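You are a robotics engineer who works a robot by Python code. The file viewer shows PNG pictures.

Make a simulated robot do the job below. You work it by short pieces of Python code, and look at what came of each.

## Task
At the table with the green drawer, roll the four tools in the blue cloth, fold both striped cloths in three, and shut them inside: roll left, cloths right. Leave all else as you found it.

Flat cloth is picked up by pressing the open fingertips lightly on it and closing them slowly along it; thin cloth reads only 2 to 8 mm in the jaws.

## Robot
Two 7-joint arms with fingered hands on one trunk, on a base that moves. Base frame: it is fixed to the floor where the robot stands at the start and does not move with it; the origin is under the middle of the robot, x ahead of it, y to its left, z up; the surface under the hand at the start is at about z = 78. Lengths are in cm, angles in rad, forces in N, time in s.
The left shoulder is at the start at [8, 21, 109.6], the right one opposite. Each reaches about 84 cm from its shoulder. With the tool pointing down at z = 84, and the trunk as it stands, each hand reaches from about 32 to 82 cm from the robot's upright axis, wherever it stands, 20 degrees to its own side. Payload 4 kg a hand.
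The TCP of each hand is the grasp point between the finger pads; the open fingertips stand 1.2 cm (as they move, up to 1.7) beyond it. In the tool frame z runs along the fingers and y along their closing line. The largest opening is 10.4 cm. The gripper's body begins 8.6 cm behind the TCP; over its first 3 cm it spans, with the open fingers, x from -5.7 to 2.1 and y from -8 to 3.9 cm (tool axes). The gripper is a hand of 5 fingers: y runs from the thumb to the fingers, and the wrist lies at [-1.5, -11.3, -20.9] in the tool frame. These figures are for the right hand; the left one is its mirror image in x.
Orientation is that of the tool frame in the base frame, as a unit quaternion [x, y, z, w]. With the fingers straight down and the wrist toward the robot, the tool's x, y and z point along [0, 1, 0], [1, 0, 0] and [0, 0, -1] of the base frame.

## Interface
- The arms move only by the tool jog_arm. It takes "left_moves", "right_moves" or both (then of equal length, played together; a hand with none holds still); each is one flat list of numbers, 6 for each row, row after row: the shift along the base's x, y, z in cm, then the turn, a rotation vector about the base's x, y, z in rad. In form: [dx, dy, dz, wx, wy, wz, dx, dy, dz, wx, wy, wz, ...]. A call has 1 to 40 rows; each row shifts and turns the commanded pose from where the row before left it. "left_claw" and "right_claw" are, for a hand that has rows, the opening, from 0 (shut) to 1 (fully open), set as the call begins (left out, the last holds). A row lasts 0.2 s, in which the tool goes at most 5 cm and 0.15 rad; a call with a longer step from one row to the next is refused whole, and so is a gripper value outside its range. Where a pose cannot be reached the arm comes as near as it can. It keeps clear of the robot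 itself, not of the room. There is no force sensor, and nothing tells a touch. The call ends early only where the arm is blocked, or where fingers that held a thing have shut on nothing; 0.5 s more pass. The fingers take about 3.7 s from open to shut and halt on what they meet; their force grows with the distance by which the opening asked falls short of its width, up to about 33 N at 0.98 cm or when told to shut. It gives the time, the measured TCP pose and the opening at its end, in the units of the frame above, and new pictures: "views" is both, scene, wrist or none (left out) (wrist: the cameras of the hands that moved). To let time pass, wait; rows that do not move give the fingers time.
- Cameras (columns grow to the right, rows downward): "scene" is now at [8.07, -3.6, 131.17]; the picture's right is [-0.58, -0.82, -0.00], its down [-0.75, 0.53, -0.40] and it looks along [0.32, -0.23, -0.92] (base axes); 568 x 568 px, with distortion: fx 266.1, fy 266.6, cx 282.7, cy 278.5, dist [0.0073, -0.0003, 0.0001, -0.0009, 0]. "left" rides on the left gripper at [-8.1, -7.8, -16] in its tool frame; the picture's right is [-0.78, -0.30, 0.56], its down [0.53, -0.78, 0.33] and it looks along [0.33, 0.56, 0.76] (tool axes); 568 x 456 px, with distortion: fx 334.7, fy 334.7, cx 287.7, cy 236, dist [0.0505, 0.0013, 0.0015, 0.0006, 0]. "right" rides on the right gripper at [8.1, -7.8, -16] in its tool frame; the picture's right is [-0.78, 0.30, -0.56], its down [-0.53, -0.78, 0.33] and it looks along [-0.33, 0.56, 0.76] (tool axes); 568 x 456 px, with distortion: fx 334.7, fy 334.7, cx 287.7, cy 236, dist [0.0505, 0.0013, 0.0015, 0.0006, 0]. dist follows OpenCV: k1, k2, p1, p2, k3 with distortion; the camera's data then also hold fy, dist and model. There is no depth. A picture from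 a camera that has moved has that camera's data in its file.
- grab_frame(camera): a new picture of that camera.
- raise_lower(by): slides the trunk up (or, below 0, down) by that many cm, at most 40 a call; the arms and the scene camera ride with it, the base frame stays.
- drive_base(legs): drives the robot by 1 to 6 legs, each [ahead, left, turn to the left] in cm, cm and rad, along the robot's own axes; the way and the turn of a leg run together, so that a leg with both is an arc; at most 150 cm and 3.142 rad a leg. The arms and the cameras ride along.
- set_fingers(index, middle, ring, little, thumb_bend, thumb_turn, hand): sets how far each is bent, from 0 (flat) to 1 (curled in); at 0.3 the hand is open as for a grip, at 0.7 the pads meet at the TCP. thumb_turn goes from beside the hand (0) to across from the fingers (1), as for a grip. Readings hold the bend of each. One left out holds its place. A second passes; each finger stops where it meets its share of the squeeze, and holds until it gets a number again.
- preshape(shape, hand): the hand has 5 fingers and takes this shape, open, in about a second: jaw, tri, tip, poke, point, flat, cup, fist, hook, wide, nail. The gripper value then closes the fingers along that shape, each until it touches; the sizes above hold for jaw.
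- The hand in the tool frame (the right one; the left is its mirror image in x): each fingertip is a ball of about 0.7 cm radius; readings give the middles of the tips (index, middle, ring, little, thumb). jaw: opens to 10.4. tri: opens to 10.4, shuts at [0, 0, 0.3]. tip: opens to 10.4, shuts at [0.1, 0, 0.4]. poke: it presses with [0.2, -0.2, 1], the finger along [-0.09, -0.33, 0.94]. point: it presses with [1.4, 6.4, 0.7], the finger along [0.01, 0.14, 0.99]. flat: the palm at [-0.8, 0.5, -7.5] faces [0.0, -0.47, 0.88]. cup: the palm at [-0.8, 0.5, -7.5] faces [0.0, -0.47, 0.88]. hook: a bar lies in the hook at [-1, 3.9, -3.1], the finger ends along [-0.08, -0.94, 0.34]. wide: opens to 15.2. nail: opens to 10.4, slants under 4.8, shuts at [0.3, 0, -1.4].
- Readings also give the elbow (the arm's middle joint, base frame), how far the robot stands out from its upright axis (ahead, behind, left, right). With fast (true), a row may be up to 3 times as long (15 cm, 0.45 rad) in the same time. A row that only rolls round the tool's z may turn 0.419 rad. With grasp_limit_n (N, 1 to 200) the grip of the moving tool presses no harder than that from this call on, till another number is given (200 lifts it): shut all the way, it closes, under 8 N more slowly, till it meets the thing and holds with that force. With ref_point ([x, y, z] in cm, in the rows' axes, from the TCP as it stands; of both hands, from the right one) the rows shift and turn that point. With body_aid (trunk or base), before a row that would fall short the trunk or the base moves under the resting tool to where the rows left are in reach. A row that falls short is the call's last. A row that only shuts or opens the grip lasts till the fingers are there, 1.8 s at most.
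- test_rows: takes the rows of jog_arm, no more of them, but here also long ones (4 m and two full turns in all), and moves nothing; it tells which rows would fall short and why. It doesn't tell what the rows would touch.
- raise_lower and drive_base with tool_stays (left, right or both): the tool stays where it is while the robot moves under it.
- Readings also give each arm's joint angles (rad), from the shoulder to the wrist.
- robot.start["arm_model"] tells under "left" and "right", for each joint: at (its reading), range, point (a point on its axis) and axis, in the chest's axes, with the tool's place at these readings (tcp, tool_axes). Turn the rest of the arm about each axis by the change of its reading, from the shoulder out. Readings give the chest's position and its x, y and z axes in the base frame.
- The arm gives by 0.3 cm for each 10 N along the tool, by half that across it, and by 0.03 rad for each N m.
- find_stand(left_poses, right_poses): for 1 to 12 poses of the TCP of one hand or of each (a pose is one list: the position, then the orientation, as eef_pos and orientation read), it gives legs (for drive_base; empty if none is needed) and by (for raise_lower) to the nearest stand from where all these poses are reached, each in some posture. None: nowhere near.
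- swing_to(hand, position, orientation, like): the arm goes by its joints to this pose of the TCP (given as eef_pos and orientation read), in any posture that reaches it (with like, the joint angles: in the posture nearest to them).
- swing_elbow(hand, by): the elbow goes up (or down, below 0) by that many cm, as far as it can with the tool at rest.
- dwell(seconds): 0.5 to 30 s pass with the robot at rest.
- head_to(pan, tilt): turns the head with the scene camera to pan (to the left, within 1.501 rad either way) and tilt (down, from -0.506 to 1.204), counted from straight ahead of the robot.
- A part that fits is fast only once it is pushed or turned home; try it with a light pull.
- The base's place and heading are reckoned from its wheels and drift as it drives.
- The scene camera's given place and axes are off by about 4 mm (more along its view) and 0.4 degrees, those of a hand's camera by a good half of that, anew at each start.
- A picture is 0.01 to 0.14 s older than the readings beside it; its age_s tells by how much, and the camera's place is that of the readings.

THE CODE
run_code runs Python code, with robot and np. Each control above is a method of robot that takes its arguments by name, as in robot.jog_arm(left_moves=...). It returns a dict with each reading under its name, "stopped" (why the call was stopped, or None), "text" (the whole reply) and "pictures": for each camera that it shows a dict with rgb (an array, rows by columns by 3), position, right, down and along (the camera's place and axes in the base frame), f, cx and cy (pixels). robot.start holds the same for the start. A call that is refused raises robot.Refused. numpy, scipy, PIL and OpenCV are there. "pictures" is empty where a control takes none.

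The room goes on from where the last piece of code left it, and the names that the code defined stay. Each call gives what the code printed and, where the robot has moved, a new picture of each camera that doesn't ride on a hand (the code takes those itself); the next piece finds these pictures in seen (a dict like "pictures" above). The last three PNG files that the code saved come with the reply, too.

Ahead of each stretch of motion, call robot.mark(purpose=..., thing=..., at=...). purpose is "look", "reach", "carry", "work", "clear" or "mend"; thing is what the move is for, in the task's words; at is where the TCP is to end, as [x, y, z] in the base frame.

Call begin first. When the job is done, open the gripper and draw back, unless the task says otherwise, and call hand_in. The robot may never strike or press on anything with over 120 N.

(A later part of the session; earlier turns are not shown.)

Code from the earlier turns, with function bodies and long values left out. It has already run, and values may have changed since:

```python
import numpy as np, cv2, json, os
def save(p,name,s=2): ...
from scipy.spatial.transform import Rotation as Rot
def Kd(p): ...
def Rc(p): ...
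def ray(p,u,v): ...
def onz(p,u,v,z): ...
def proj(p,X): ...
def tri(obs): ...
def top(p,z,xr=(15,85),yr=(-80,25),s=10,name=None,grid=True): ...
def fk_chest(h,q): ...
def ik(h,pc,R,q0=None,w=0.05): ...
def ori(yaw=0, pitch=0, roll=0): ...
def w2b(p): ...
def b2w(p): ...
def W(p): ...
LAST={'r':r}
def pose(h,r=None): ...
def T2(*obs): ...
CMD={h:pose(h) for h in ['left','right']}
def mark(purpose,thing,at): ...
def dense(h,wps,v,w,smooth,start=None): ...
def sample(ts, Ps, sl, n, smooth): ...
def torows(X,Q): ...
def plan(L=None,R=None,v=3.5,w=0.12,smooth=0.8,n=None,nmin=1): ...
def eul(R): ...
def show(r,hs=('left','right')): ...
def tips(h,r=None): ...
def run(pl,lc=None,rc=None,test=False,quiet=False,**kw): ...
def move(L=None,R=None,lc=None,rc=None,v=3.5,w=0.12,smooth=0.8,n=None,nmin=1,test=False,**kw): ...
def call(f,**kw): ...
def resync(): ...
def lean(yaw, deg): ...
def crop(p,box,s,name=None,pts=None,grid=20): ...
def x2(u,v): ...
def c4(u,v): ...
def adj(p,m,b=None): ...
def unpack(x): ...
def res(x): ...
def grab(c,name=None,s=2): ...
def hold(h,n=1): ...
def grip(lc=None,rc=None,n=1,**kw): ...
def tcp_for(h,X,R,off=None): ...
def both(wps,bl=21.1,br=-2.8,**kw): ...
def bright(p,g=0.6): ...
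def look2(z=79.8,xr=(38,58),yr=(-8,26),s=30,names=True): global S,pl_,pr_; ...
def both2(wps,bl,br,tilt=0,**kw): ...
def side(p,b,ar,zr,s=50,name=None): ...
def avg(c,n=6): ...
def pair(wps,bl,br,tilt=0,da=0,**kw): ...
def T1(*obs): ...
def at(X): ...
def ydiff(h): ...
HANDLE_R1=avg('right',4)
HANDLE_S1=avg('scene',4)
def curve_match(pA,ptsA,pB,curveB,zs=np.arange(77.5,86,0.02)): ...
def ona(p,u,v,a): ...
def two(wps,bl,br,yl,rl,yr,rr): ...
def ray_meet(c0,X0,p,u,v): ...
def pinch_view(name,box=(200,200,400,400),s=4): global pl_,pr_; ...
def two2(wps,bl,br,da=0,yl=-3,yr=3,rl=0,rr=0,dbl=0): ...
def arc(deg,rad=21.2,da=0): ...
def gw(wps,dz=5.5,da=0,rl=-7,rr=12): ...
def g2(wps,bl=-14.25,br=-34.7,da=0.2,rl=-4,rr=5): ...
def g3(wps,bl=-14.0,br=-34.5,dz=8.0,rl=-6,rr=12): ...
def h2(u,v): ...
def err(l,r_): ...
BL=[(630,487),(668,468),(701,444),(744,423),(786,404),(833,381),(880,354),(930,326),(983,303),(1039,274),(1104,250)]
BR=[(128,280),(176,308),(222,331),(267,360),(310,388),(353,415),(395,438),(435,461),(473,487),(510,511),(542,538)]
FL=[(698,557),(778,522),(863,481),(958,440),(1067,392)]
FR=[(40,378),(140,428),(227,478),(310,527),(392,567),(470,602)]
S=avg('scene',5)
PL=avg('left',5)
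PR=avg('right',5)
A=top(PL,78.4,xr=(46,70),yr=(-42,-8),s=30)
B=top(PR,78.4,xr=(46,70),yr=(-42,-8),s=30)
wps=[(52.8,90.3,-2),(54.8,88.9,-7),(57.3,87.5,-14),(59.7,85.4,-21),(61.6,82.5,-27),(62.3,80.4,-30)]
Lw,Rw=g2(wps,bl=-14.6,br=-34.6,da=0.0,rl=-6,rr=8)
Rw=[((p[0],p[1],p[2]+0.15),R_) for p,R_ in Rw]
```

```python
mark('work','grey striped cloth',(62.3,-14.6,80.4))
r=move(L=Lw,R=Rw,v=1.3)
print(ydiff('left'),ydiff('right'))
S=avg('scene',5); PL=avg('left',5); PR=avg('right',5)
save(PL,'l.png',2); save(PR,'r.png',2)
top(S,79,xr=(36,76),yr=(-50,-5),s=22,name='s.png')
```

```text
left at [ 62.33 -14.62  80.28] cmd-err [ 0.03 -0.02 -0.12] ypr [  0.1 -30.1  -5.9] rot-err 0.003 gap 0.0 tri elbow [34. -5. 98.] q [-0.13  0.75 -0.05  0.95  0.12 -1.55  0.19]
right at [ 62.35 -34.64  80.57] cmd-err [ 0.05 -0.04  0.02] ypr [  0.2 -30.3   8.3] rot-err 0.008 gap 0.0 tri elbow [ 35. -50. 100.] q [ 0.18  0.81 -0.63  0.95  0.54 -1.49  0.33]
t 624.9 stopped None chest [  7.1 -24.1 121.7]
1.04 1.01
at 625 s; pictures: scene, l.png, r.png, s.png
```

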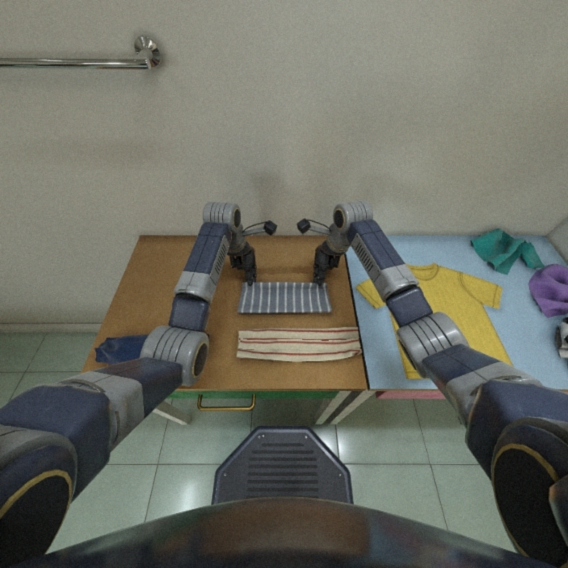

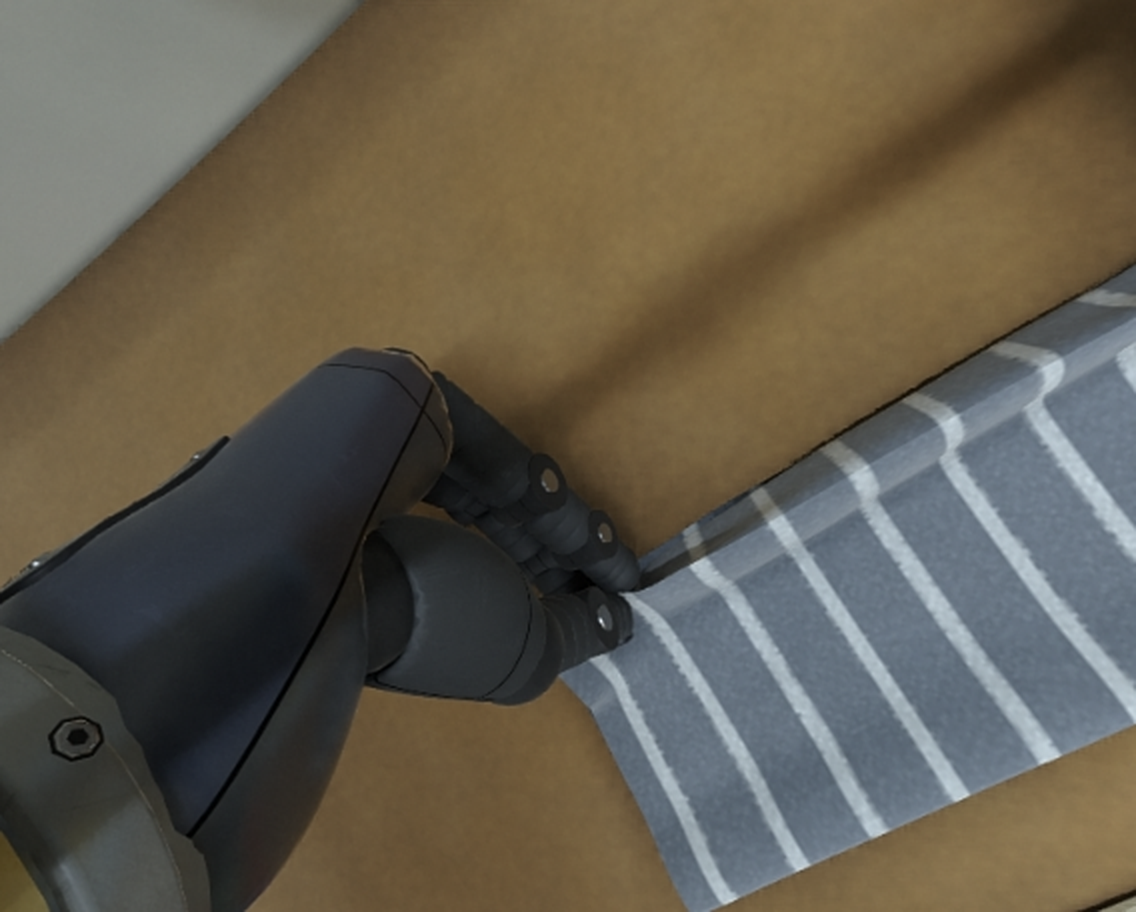

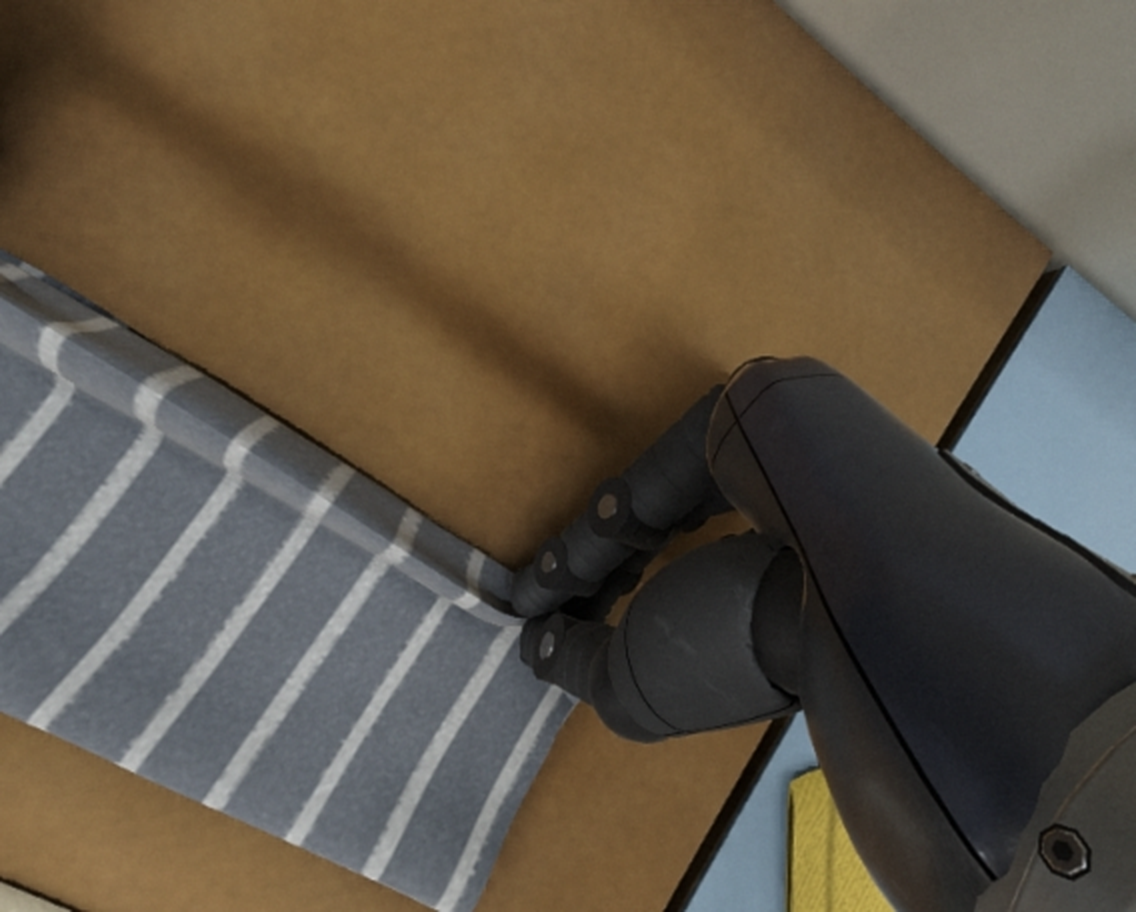

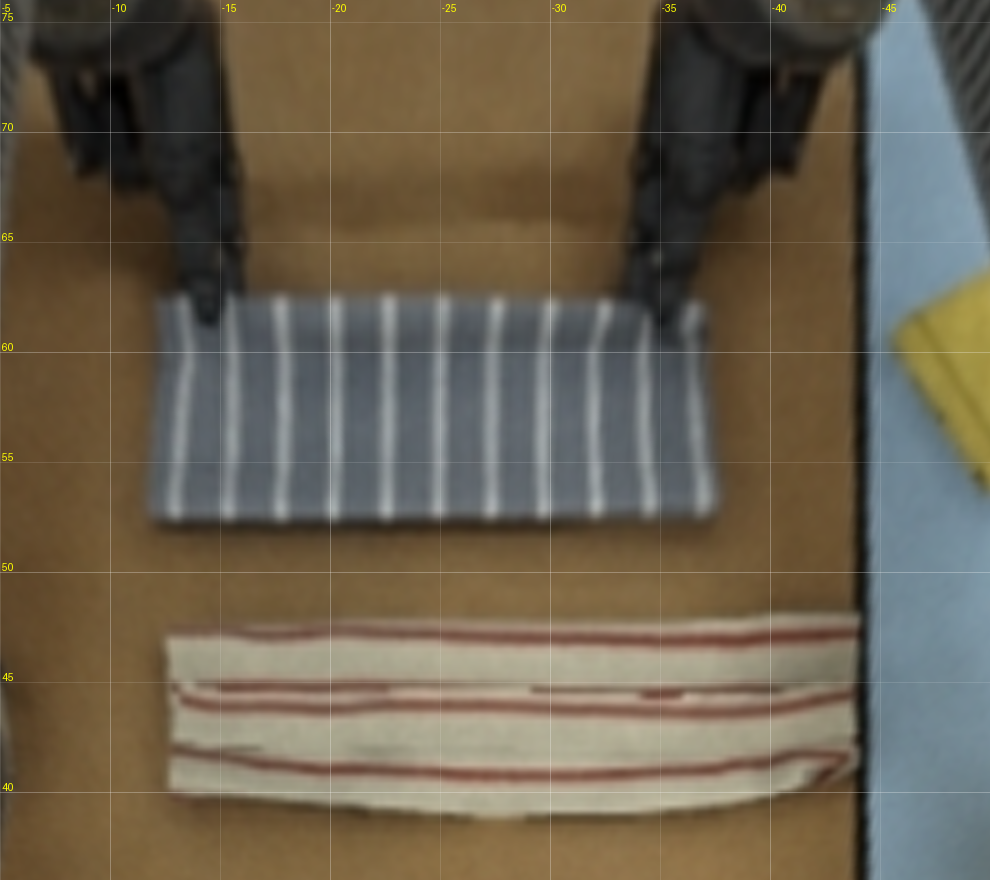

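```python
mark('clear','grey striped cloth',(64.5,-14.0,86.0))
wps=[(62.6,80.45,-30),(62.8,80.6,-30)]
Lw,Rw=g2(wps,bl=-14.6,br=-34.6,da=0.0,rl=-6,rr=8)
r=move(L=Lw,R=Rw,lc=2.4,rc=2.4,n=4)
r=move(L=[((63.6,-14.6,82.6),ori(0,-28,-6)),((63.5,-13.6,87),ori(0,-22,-5))],R=[((63.6,-34.6,82.6),ori(0,-28,8)),((63.5,-35.6,87),ori(0,-22,6))],v=2.0)
S=avg('scene',5); PL=avg('left',5); PR=avg('right',5)
save(PL,'l.png',2); save(PR,'r.png',2)
top(S,79,xr=(36,76),yr=(-50,-5),s=22,name='s.png')
```

```text
left at [ 62.76 -14.55  80.48] cmd-err [-0.04  0.05 -0.12] ypr [  0.2 -30.   -5.8] rot-err 0.004 gap 2.37 tri elbow [34. -5. 99.] q [-0.13  0.76 -0.05  0.93  0.12 -1.55  0.18]
right at [ 62.81 -34.63  80.6 ] cmd-err [ 0.01 -0.03  0.  ] ypr [  0.2 -30.2   8.2] rot-err 0.006 gap 2.38 tri elbow [ 35. -50. 100.] q [ 0.17  0.83 -0.63  0.92  0.55 -1.48  0.33]
t 627.1 stopped None chest [  7.1 -24.1 121.7]
left at [ 63.47 -13.6   86.86] cmd-err [-0.03  0.   -0.14] ypr [  0.2 -22.3  -4.8] rot-err 0.006 gap 2.37 tri elbow [34. -5. 98.] q [-0.11  0.74 -0.07  1.18  0.08 -1.65  0.2 ]
right at [ 63.52 -35.61  87.  ] cmd-err [ 0.02 -0.01  0.  ] ypr [  0.1 -22.2   6. ] rot-err 0.004 gap 2.38 tri elbow [ 35. -51. 100.] q [ 0.24  0.83 -0.66  1.18  0.49 -1.58  0.41]
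t 628.3 stopped None chest [  7.1 -24.1 121.6]
at 628 s; pictures: scene, l.png, r.png, s.png
```

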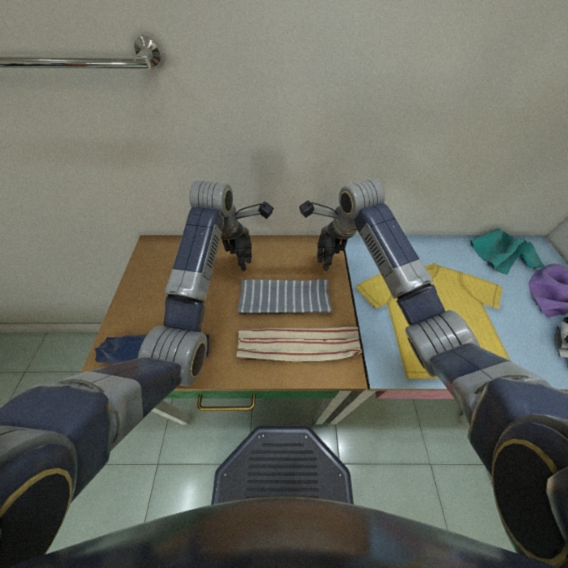

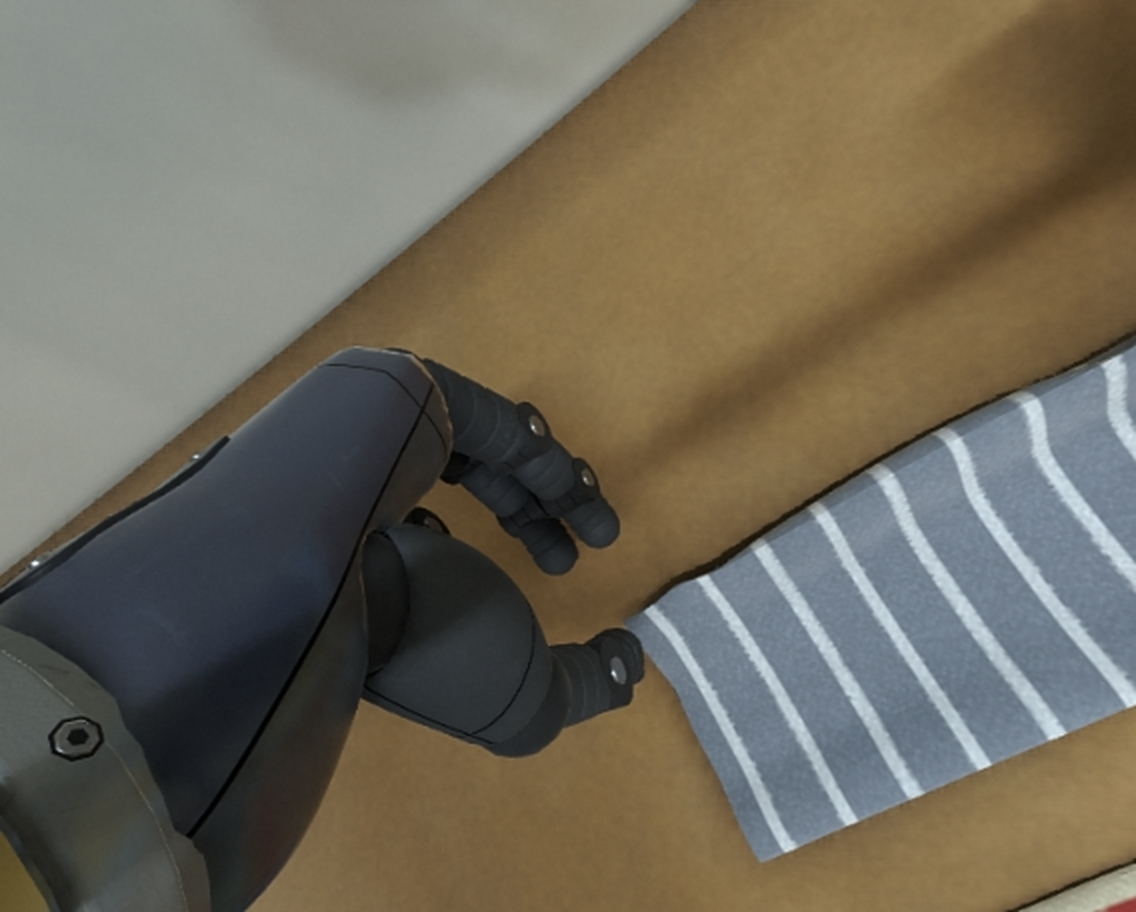

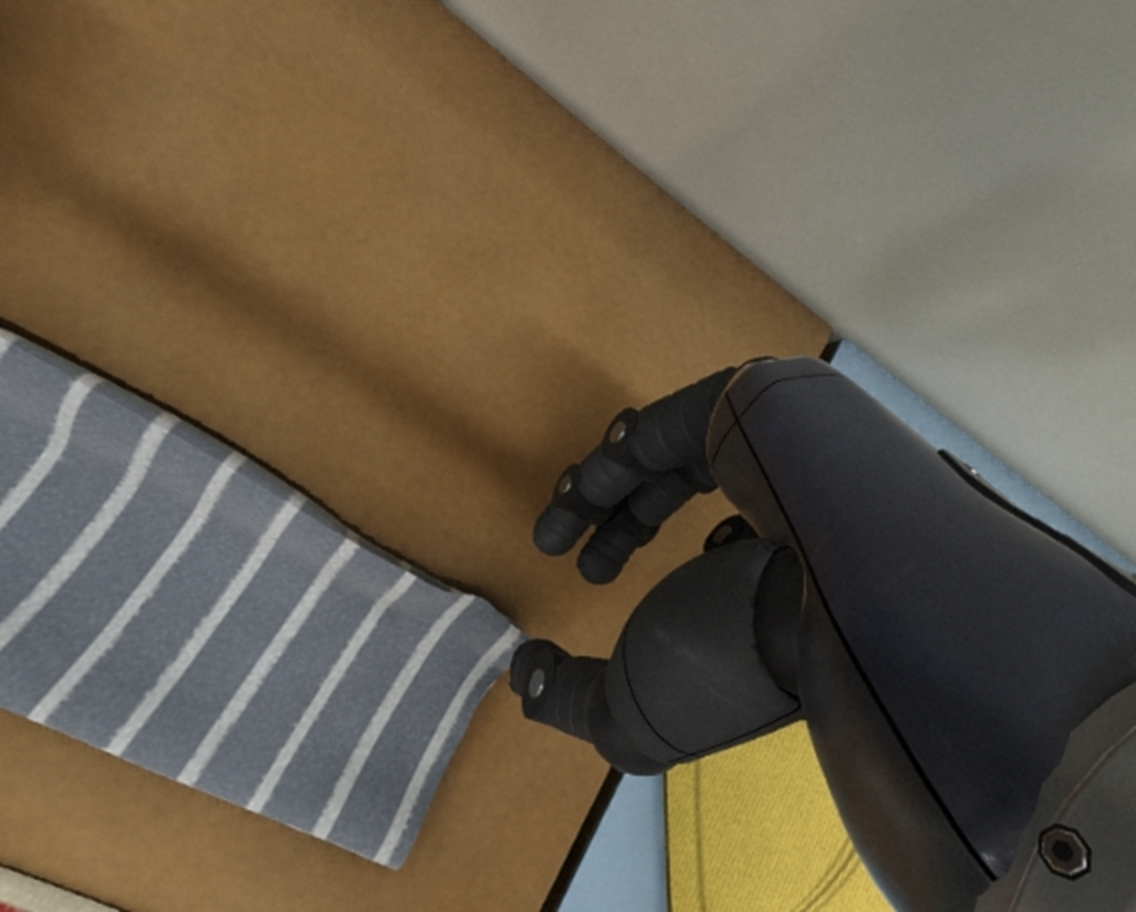

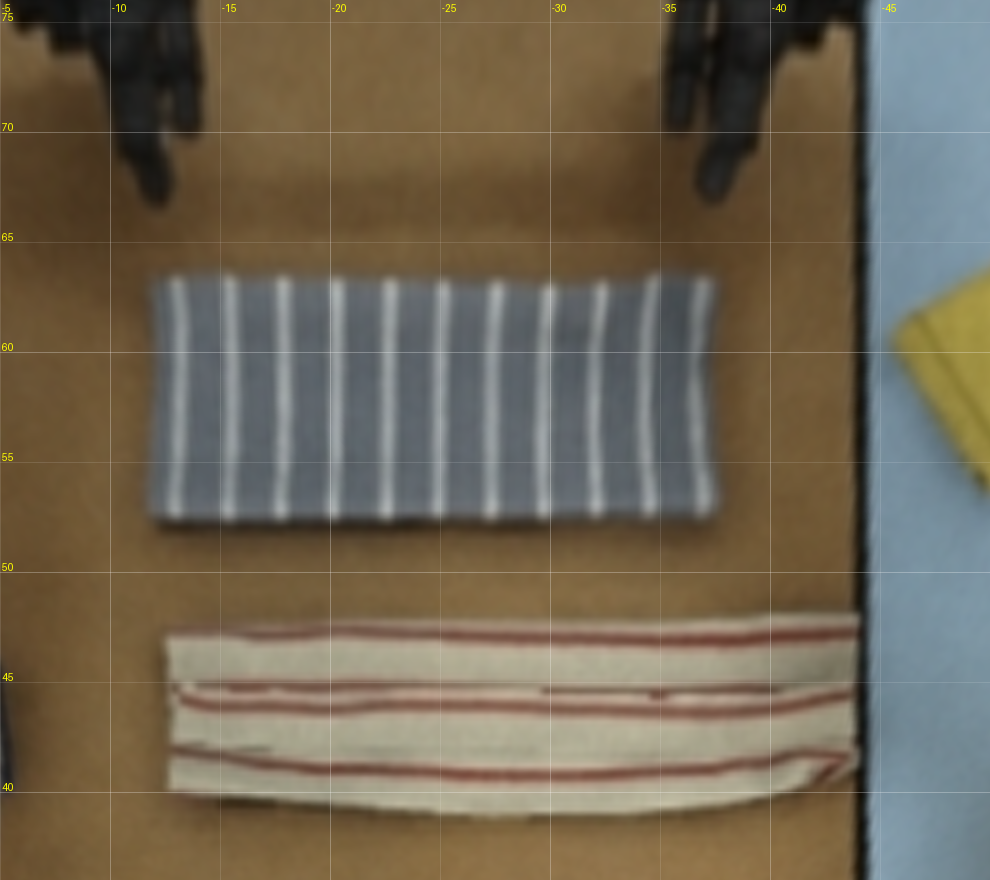

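```python
crop(S,(100,375,380,435),4,'s.png')
print(LAST['r']['text'][:1500])
for n_ in ('HANDLE_S1','HANDLE_R1','HANDLE_L1'):
    p=globals()[n_]; print(n_,np.round(p['position'],1),np.round(p['along'],2))
save(HANDLE_R1,'r.png',2); save(HANDLE_S1,'l.png',2)
```

```text
time: 628.3
left_eef_pos: [55.1, -34.32, 86.86]
left_orientation: [0.806, 0.558, -0.145, -0.134]
left_finger_gap: 2.37
left_shape: tri
left_bend: [0.6, 0.61, 0.95, 0.96, 0.61, 1.0]
left_fingertips: [[-0.96, 1.93, 0.41], [0.89, 1.96, 0.37], [2.48, -0.68, -5.59], [3.65, -0.8, -6.13], [0.06, -2.0, 0.36]]
left_joint angles: [-0.112, 0.745, -0.066, 1.178, 0.082, -1.651, 0.199]
left_elbow: [29.8, -16.2, 98.3]
right_eef_pos: [47.68, -55.04, 87.0]
right_orientation: [0.796, 0.572, -0.069, -0.187]
right_finger_gap: 2.38
right_shape: tri
right_bend: [0.6, 0.61, 0.95, 0.96, 0.61, 1.0]
right_fingertips: [[0.86, 1.94, 0.38], [-0.94, 1.91, 0.33], [-2.47, -0.7, -5.55], [-3.66, -0.88, -6.25], [0.0, -1.97, 0.31]]
right_joint angles: [0.239, 0.834, -0.665, 1.182, 0.49, -1.578, 0.407]
right_elbow: [15.4, -60.1, 100.3]
left joints allow a turn about the tool's z of: [1.396, -1.396]
right joints allow a turn about the tool's z of: [1.571, -1.396]
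trunk travel left (down, up): [-59.2, 24.8]
robot x, y, heading: [-1.71, -24.69, -0.348]
stands out: [64.0, 27.0, 28.0, 34.0]
chest position: [-1.5, -25.03, 121.65]
chest axes: [[0.9397, -0.3419, -0.0031], [0.3419, 0.9398, 0.0002], [0.0028, -0.0012, 1.0]]
head pan, tilt: [0.002, 0.951]
HANDLE_S1 [ 17.6   3.7 144.2] [ 0.58 -0.   -0.82]
HANDLE_R1 [27.2  4.  96.3] [ 0.52 -0.3  -0.8 ]
HANDLE_L1 [27.9 12.1 96.4] [ 0.52  0.3  -0.8 ]
at 628 s; pictures: s.png, r.png, l.png
```

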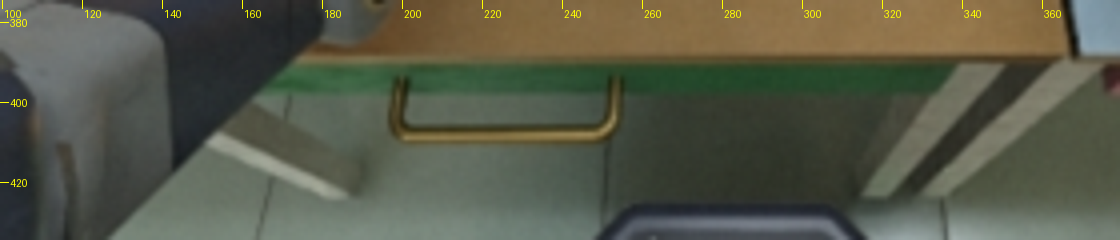

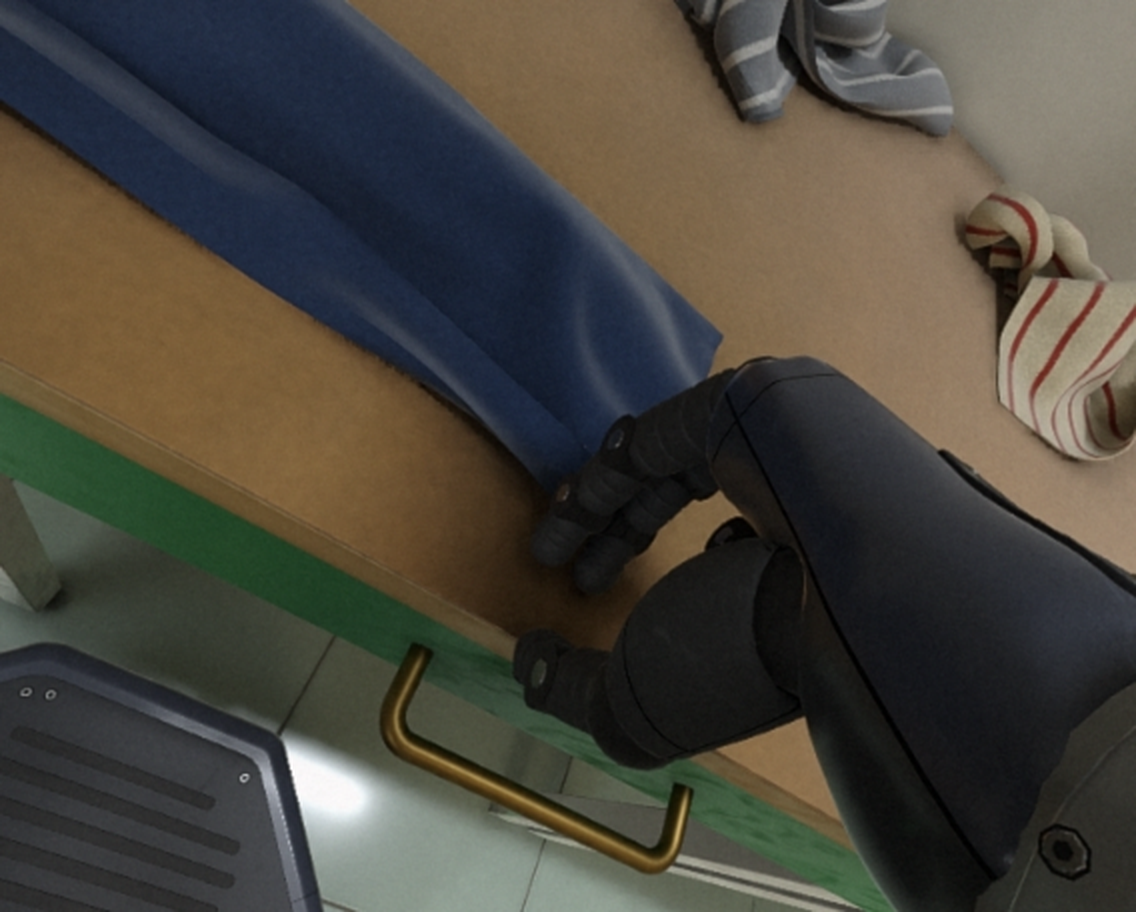

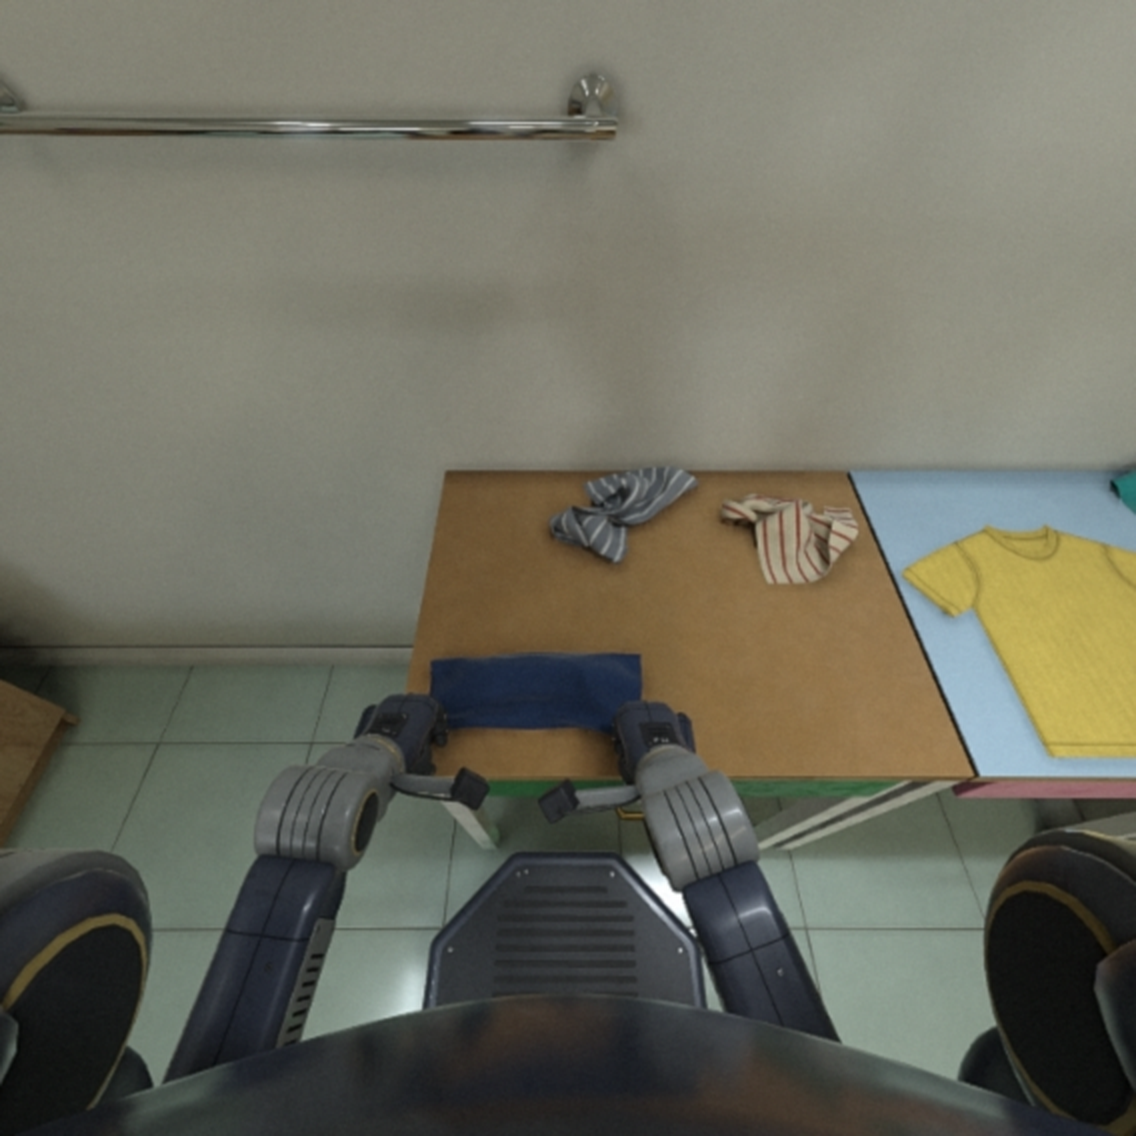

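```python
for nm,(ur,vr),(us,vs) in (('Lroot',(421,650),(402,78)),('Lcorner',(394,738),(398,130)),('Rcorner',(660,860),(611,130)),('Rroot',(682,789),(616,78))):
    print(nm,T1((HANDLE_R1,*h2(ur,vr)),(S,100+us/4-0.5,375+vs/4-0.5)))
def tst(h,wps):
    # long rows, from the present command pose
    p0,R0=CMD[h]; rows=[]
    for p,R_ in wps:
        p=np.array(p,float); rows+=list(w2b(p-p0))+list(w2b(Rot.from_matrix(R_@R0.T).as_rotvec())); p0,R0=p,R_
    return robot.test_rows(**{h+'_moves':[float(x) for x in rows]})['text']
# emulate stand (-20,-10): add (27,-14); dz emulates trunk lowered
for dz in (0,12):
  for (pit,rol) in ((30,0),(30,-25),(45,-30),(20,-30)):
    R_=ori(0,pit,rol); off=np.array([27,-14,dz])
    wps=[(np.array([36,-6,85])+off,R_)]+[(np.array([a,-6,72.5])+off,R_) for a in (29.3,20,15,12,9,6,3,0)]
    print(dz,pit,rol,tst('left',wps)[:330].replace('\n',' | '))
```

```text
Lroot (array([33.29, -2.74, 70.22]), [[-0.3, 0.6], [0.0, -0.2]])
Lcorner (array([30.12, -3.16, 70.6 ]), [[-0.1, 0.2], [0.0, -0.1]])
Rcorner (array([ 30.33, -16.46,  69.55]), [[-0.4, 1.0], [0.0, -0.4]])
Rroot (array([ 33.33, -16.6 ,  69.78]), [[-0.1, 0.3], [0.0, -0.1]])
0 30 0 every row is in reach | left fingertips at the last pose, as now bent (base frame): [[20.0, -29.4, 73.0], [20.6, -27.7, 73.0], [16.2, -24.4, 76.9], [16.3, -23.2, 77.3], [17.1, -27.4, 71.1]]
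0 30 -25 every row is in reach | left fingertips at the last pose, as now bent (base frame): [[20.1, -29.1, 73.3], [20.7, -27.5, 72.6], [16.8, -22.8, 75.4], [16.9, -21.5, 75.3], [16.9, -27.9, 71.3]]
0 45 -30 every row is in reach | left fingertips at the last pose, as now bent (base frame): [[20.0, -28.7, 73.8], [20.6, -27.2, 72.9], [15.7, -22.7, 74.2], [15.7, -21.5, 73.8], [17.2, -28.3, 71.0]]
0 20 -30 every row is in reach | left fingertips at the last pose, as now bent (base frame): [[20.2, -29.2, 73.1], [20.7, -27.7, 72.2], [17.8, -22.6, 75.5], [18.0, -21.4, 75.3], [16.8, -27.8, 71.6]]
12 30 0 every row is in reach | left fingertips at the last pose, as now bent (base frame): [[20.0, -29.4, 85.0], [20.6, -27.7, 85.0], [16.2, -24.4, 88.9], [16.3, -23.2, 89.3], [17.1, -27.4, 83.1]]
12 30 -25 every row is in reach | left fingertips at the last pose, as now bent (base frame): [[20.1, -29.1, 85.3], [20.7, -27.5, 84.6], [16.8, -22.8, 87.4], [16.9, -21.5, 87.3], [16.9, -27.9, 83.3]]
12 45 -30 every row is in reach | left fingertips at the last pose, as now bent (base frame): [[20.0, -28.7, 85.8], [20.6, -27.2, 84.9], [15.7, -22.7, 86.2], [15.7, -21.5, 85.8], [17.2, -28.3, 83.0]]
12 20 -30 every row is in reach | left fingertips at the last pose, as now bent (base frame): [[20.2, -29.2, 85.1], [20.7, -27.7, 84.2], [17.8, -22.6, 87.5], [18.0, -21.4, 87.3], [16.8, -27.8, 83.6]]
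at 628 s; pictures: scene
```

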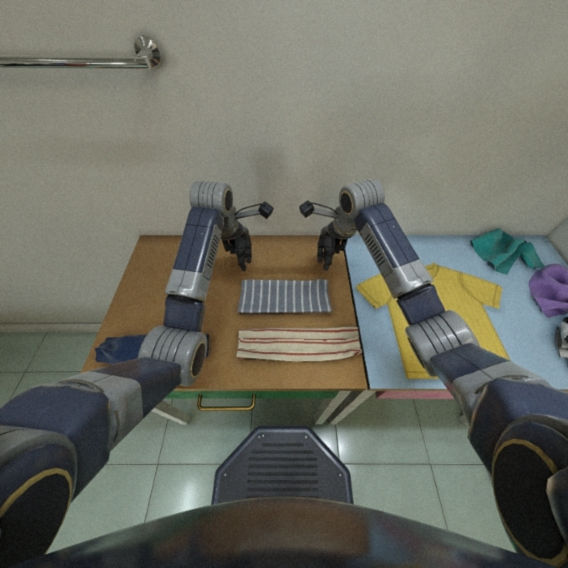

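```python
for z in (64,72,80):
  for R_,nm in ((ori(-90,70,0),'side'),):
    xs=(25,20,16,12,8,4,0,-4)
    wps=[((45,-10,z+10),ori(-45,40,0))]+[((7+x,-24,z),R_) for x in xs]
    print(z,nm,tst('left',wps)[:600].replace('\n',' | '))
print({k:(v if not isinstance(v,(dict,np.ndarray)) else '...') for k,v in robot.start.items() if k not in('text',)})
```

```text
64 side left hand would fall short: row 2, 3, 4, 5, 6, 7, 8, 9 (row 2: joint 4 at its end (1 is at the shoulder); short by 4.0 cm and 0.175 rad; no clear posture reaches the last pose from here; it does with the base -7.1 cm ahead and 7.1 to the left and the trunk moved by -15.0; it does with the tool turned by [0.384, 0.0, -0.349] rad about the base axes; with body_aid the robot looks for a place from which the rows are in reach) | left fingertips at the last pose, as now bent (base frame): [[-6.5, -24.2, 65.5], [-4.8, -24.8, 65.5], [-1.1, -19.2, 65.2], [0.2, -19.1, 65.2], [-5.2, -23.1, 61.9]]
72 side every row is in reach | left fingertips at the last pose, as now bent (base frame): [[-6.5, -24.2, 73.5], [-4.8, -24.8, 73.5], [-1.1, -19.2, 73.2], [0.2, -19.1, 73.2], [-5.2, -23.1, 69.9]]
80 side every row is in reach | left fingertips at the last pose, as now bent (base frame): [[-6.5, -24.2, 81.5], [-4.8, -24.8, 81.5], [-1.1, -19.2, 81.2], [0.2, -19.1, 81.2], [-5.2, -23.1, 77.9]]
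{'stopped': None, 'time': 0.0, 'left_eef_pos': [42.74, -2.43, 83.16], 'left_orientation': [0.707, 0.707, 0.0, 0.0], 'left_finger_gap': 10.37, 'left_shape': 'jaw', 'left_bend': [0.3, 0.3, 0.3, 0.3, 0.3, 0.97], 'left_fingertips': [[-0.66, 5.83, 0.34], [1.13, 5.9, 0.45], [2.78, 5.97, 0.07], [4.24, 5.65, -1.89], [0.02, -5.87, 0.29]], 'left_joint angles': [-1.169, 0.518, 0.517, 1.874, -0.62, -1.71, 0.354], 'left_elbow': [12.3, 8.3, 82.6], 'right_eef_pos': [39.38, -42.4, 81.99], 'right_orientation': [0.707, 0.707, 0.0, -0.001], 'right_finger_gap': 10.37, 'right_shape': 'jaw', 'right_bend': [0.3, 0.3, 0.3, 0.3, 0.3, 0.97], 'right_fingertips': [[0.55, 5.68, 0.29], [-1.05, 5.92, 0.44], [-2.81, 5.94, 0.09], [-4.29, 5.69, -1.86], [-0.03, -5.92, 0.15]], 'right_joint angles': [1.353, 0.461, -0.607, 1.929, 0.675, -1.71, -0.422], 'right_elbow': [9.4, -32.8, 82.0], 'trunk travel left (down, up)': [-47.1, 36.9], 'robot x, y, heading': [-0.26, 0.14, 0.003], 'stands out': [50.0, 27.0, 30.0, 49.0], 'chest position': [0.18, -0.15, 109.56], 'chest axes': [[1.0, 0.0, -0.0017], [0.0, 1.0, 0.0014], [0.0017, -0.0014, 1.0]], 'head pan, tilt': [-0.614, 1.161], 'pictures': '...', 'arm_model': '...'}
at 628 s; pictures: scene
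```

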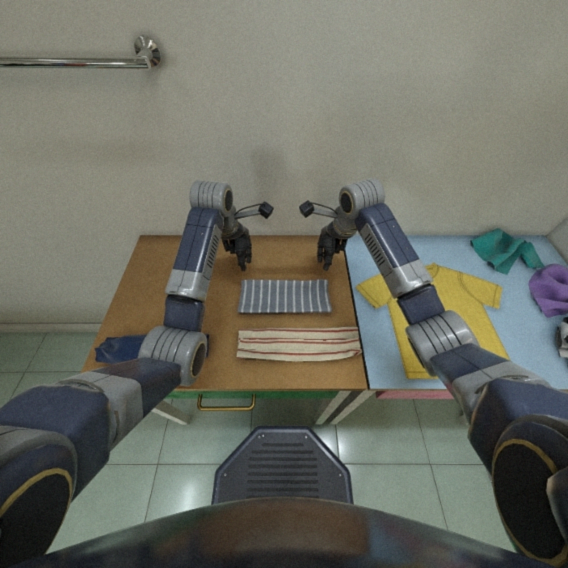

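```python
off=np.array([18,-10,0.])
for (pit,rol) in ((35,0),(35,-12),(35,-25),(45,-20)):
    R_=ori(0,pit,rol)
    wps=[(np.array([36,-6,86])+off,ori(0,15,rol)),(np.array([26,-7,77])+off,R_)]+[(np.array([a,-7,69.5])+off,R_) for a in (30.3,20,15,12,9,6,3,0,-3)]
    print(pit,rol,tst('left',wps)[:260].split('fingertips')[0].replace('\n',' | '))
def both(Lw,Rw):
    a={}
    for h,wps in (('left',Lw),('right',Rw)):
        p0,R0=CMD[h]; rows=[]
        for p,R_ in wps:
            p=np.array(p,float); rows+=list(w2b(p-p0))+list(w2b(Rot.from_matrix(R_@R0.T).as_rotvec())); p0,R0=p,R_
        a[h+'_moves']=[float(x) for x in rows]
    return robot.test_rows(**a)['text'].split('left fingertips')[0]
o=lambda *p: np.array(p,float)+off
print('grey',both([(o(55.5,-14.5,79),ori(0,0,-6)),(o(25,-14,90),ori(0,0,-6)),(o(10,-14,67),ori(0,0,-6))],[(o(55.5,-34.5,79),ori(0,0,8)),(o(25,-34,90),ori(0,0,8)),(o(10,-34,67),ori(0,0,8))]))
print('roll',both([(o(42.3,19.8,88),ori(0,0,0)),(o(42.3,19.8,79),ori(0,0,0)),(o(25,13,90),ori(0,0,0)),(o(10,13,67),ori(0,0,0))],[(o(42.3,-3,88),ori(0,0,0)),(o(42.3,-3,79),ori(0,0,0)),(o(25,-10,90),ori(0,0,0)),(o(10,-10,67),ori(0,0,0))]))
```

```text
35 0 left hand would fall short: row 8, 9, 10, 11 (row 8: the arm would meet the robot's body; short by 1.7 cm and 0.0 rad; no clear posture reaches the last pose from here; it does with the base -7.1 cm ahead and -7.1 to the left; it does with the tool turned by [
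35 -12 left hand would fall short: row 8, 9, 10, 11 (row 8: the arm would meet the robot's body; short by 0.7 cm and 0.0 rad; no clear posture reaches the last pose from here; it does with the base -10.0 cm ahead and 0.0 to the left; it does with the tool turned by [
35 -25 every row is in reach | left 
45 -20 left hand would fall short: row 8, 9, 10, 11 (row 8: the arm would meet the robot's body; short by 2.4 cm and 0.0 rad; no clear posture reaches the last pose from here; it does with the base -7.1 cm ahead and -7.1 to the left; it does with the tool turned by [
grey every row is in reach

roll every row is in reach
at 628 s; pictures: scene
```

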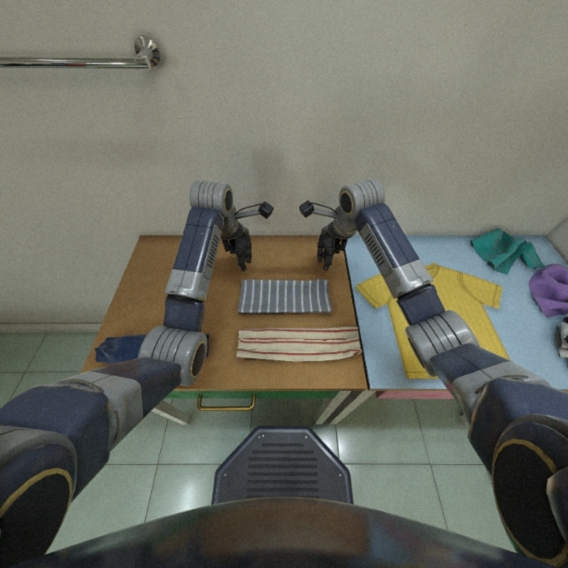

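```python
mark('reach','green drawer',(43.5,-3.6,86.9))
r=call('drive_base',legs=[[-20,10,0]]); resync()
print(r['stopped'], r['robot x, y, heading'], b2w(np.array(r['chest position'])))
print(pose('left')[0],pose('right')[0])
S=avg('scene',6); PL=avg('left',4); PR=avg('right',4)
save(S,'s.png',2); save(PL,'l.png',2); 
top(S,78,xr=(25,85),yr=(-55,30),s=13,name='t.png')
```

```text
None [-16.57, -8.76, -0.35] [-12.14207627 -14.14618266 121.65      ]
[44.19930325 -3.77401539 86.83      ] [ 44.28775464 -25.8099378   86.97      ]
at 631 s; pictures: scene, s.png, l.png, t.png
```

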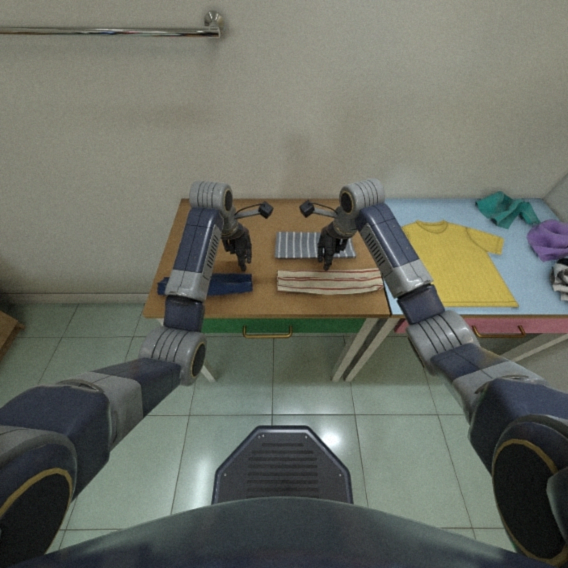

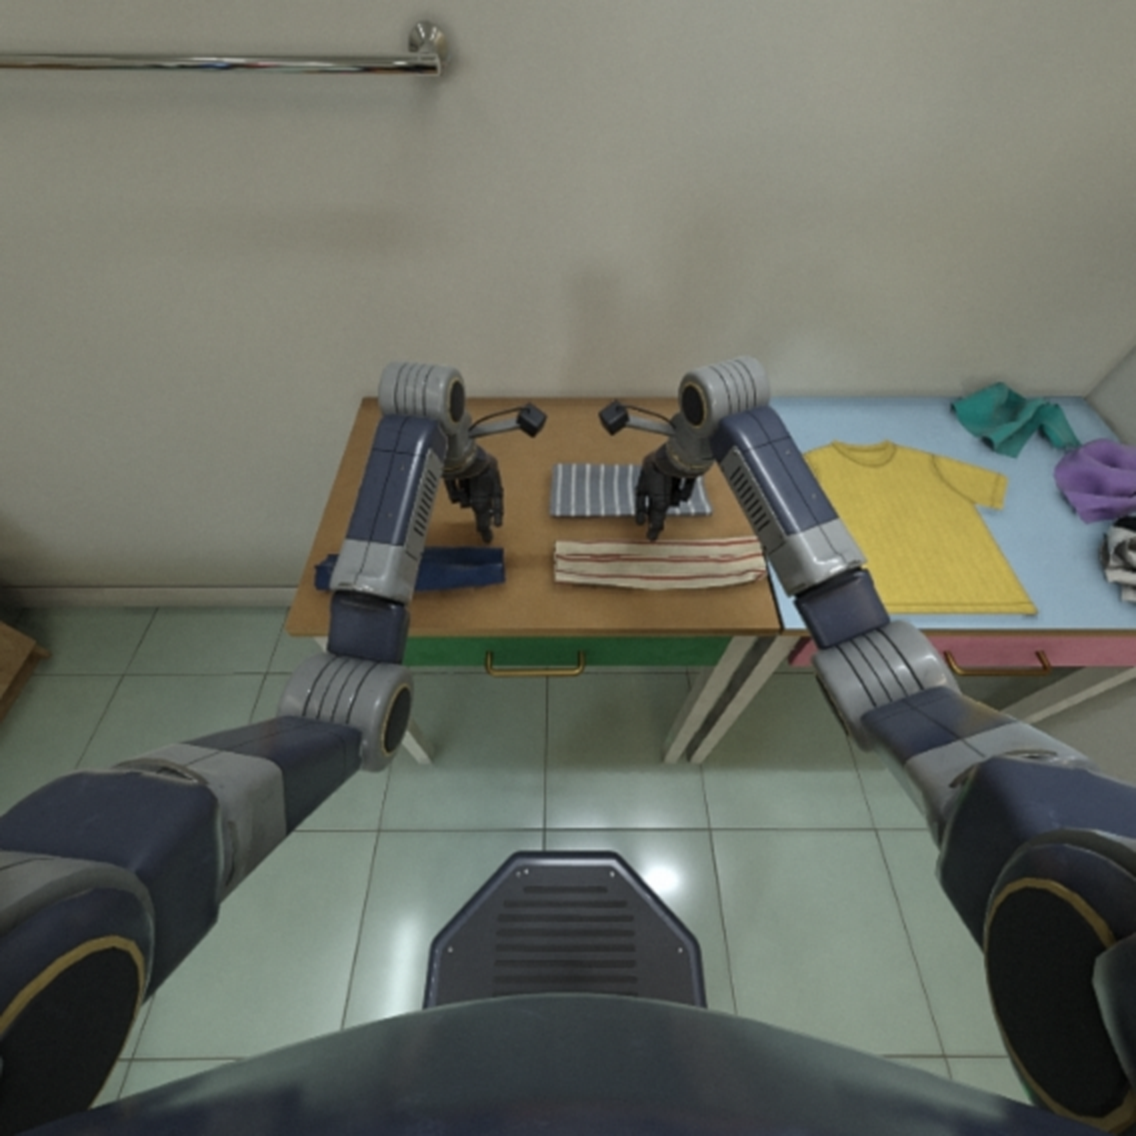

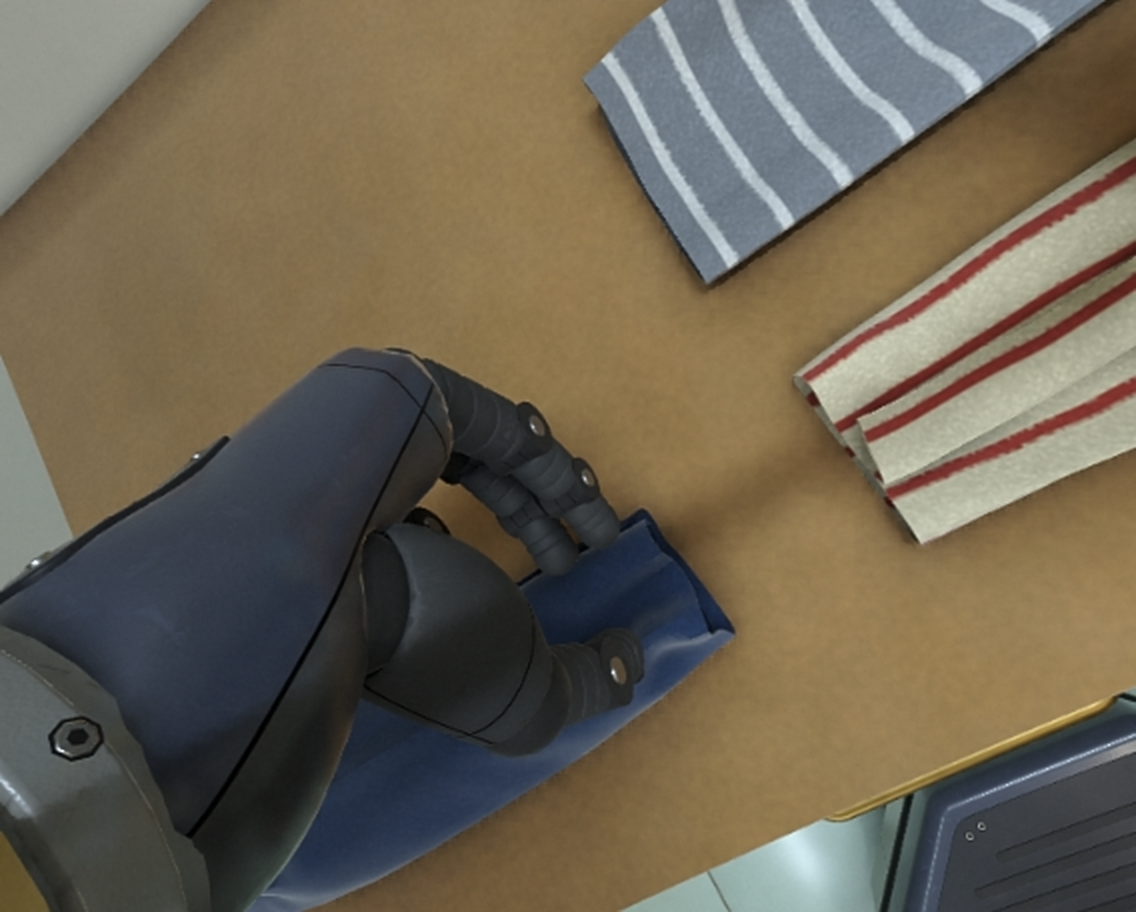

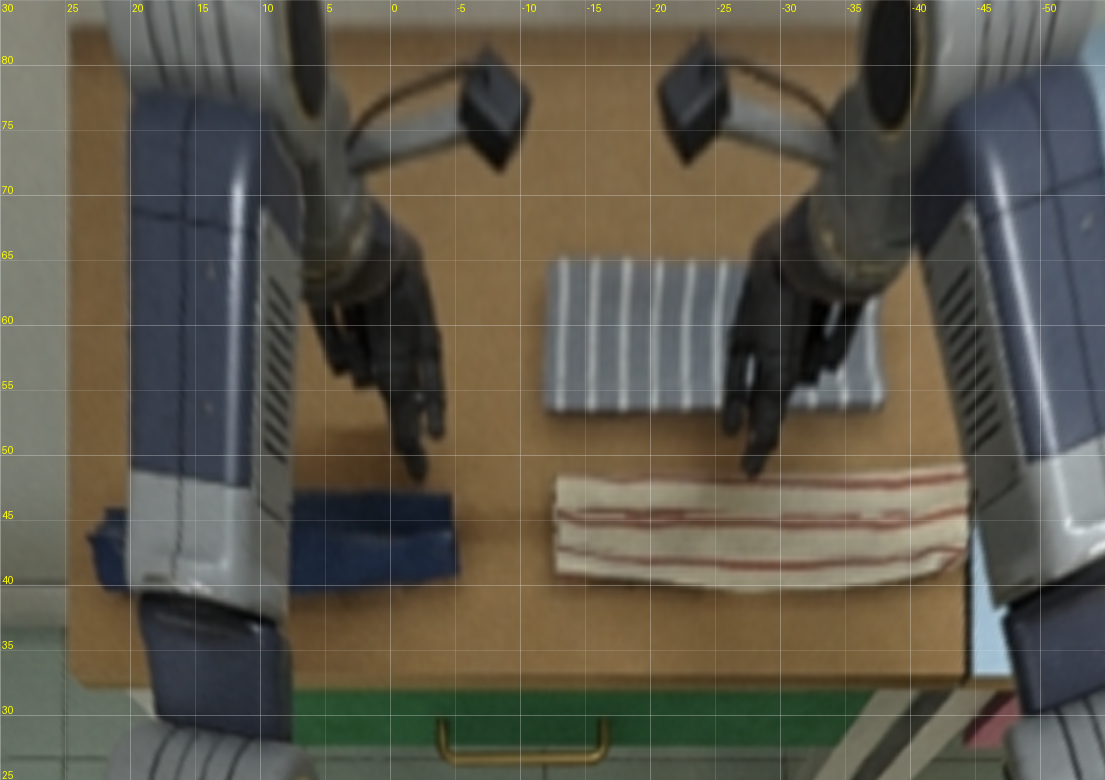

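```python
RH=ori(0,35,-22)
bar=np.array([30.2,-8.0,70.1])
pre=bar-RH[:,2]*5.5
print(pre, RH.round(2))
mark('reach','green drawer',pre)
wps=[((35,-4.2,86.5),ori(0,5,-12)),((27.5,-5,82),ori(0,25,-19)),(pre,RH)]
move(L=wps,v=3.2,w=0.13,test=True)
r=move(L=wps,lc=3.0,v=3.2,w=0.13)
S=avg('scene',6); PL=avg('left',4); PR=avg('right',4)
save(PL,'l.png',2); crop(S,(180,290,330,380),7,'s.png')
```

```text
[27.0453296  -6.31227134 74.27727502] [[ 0.    0.82  0.57]
 [ 0.93  0.21 -0.31]
 [-0.37  0.53 -0.76]]
11 rows: every row is in reach
left fingertips at the last pose, as now bent (base frame): [[24.8, -16.2, 75.4], [25.3, -14.6, 74.7], [21.0, -10.1, 77.3], [21.1, -8.8, 77.1], [21.7, -15.0, 73.0]]
left at [26.97 -6.3  74.39] cmd-err [-0.07  0.02  0.11] ypr [  0.   35.1 -21.8] rot-err 0.004 gap 2.89 tri elbow [-21.   0.  98.] q [ 0.44 -0.58 -0.41  1.55 -0.49  0.26  0.61]
t 633.4 stopped None chest [-12.3 -14.2 121.6]
at 633 s; pictures: scene, l.png, s.png
```

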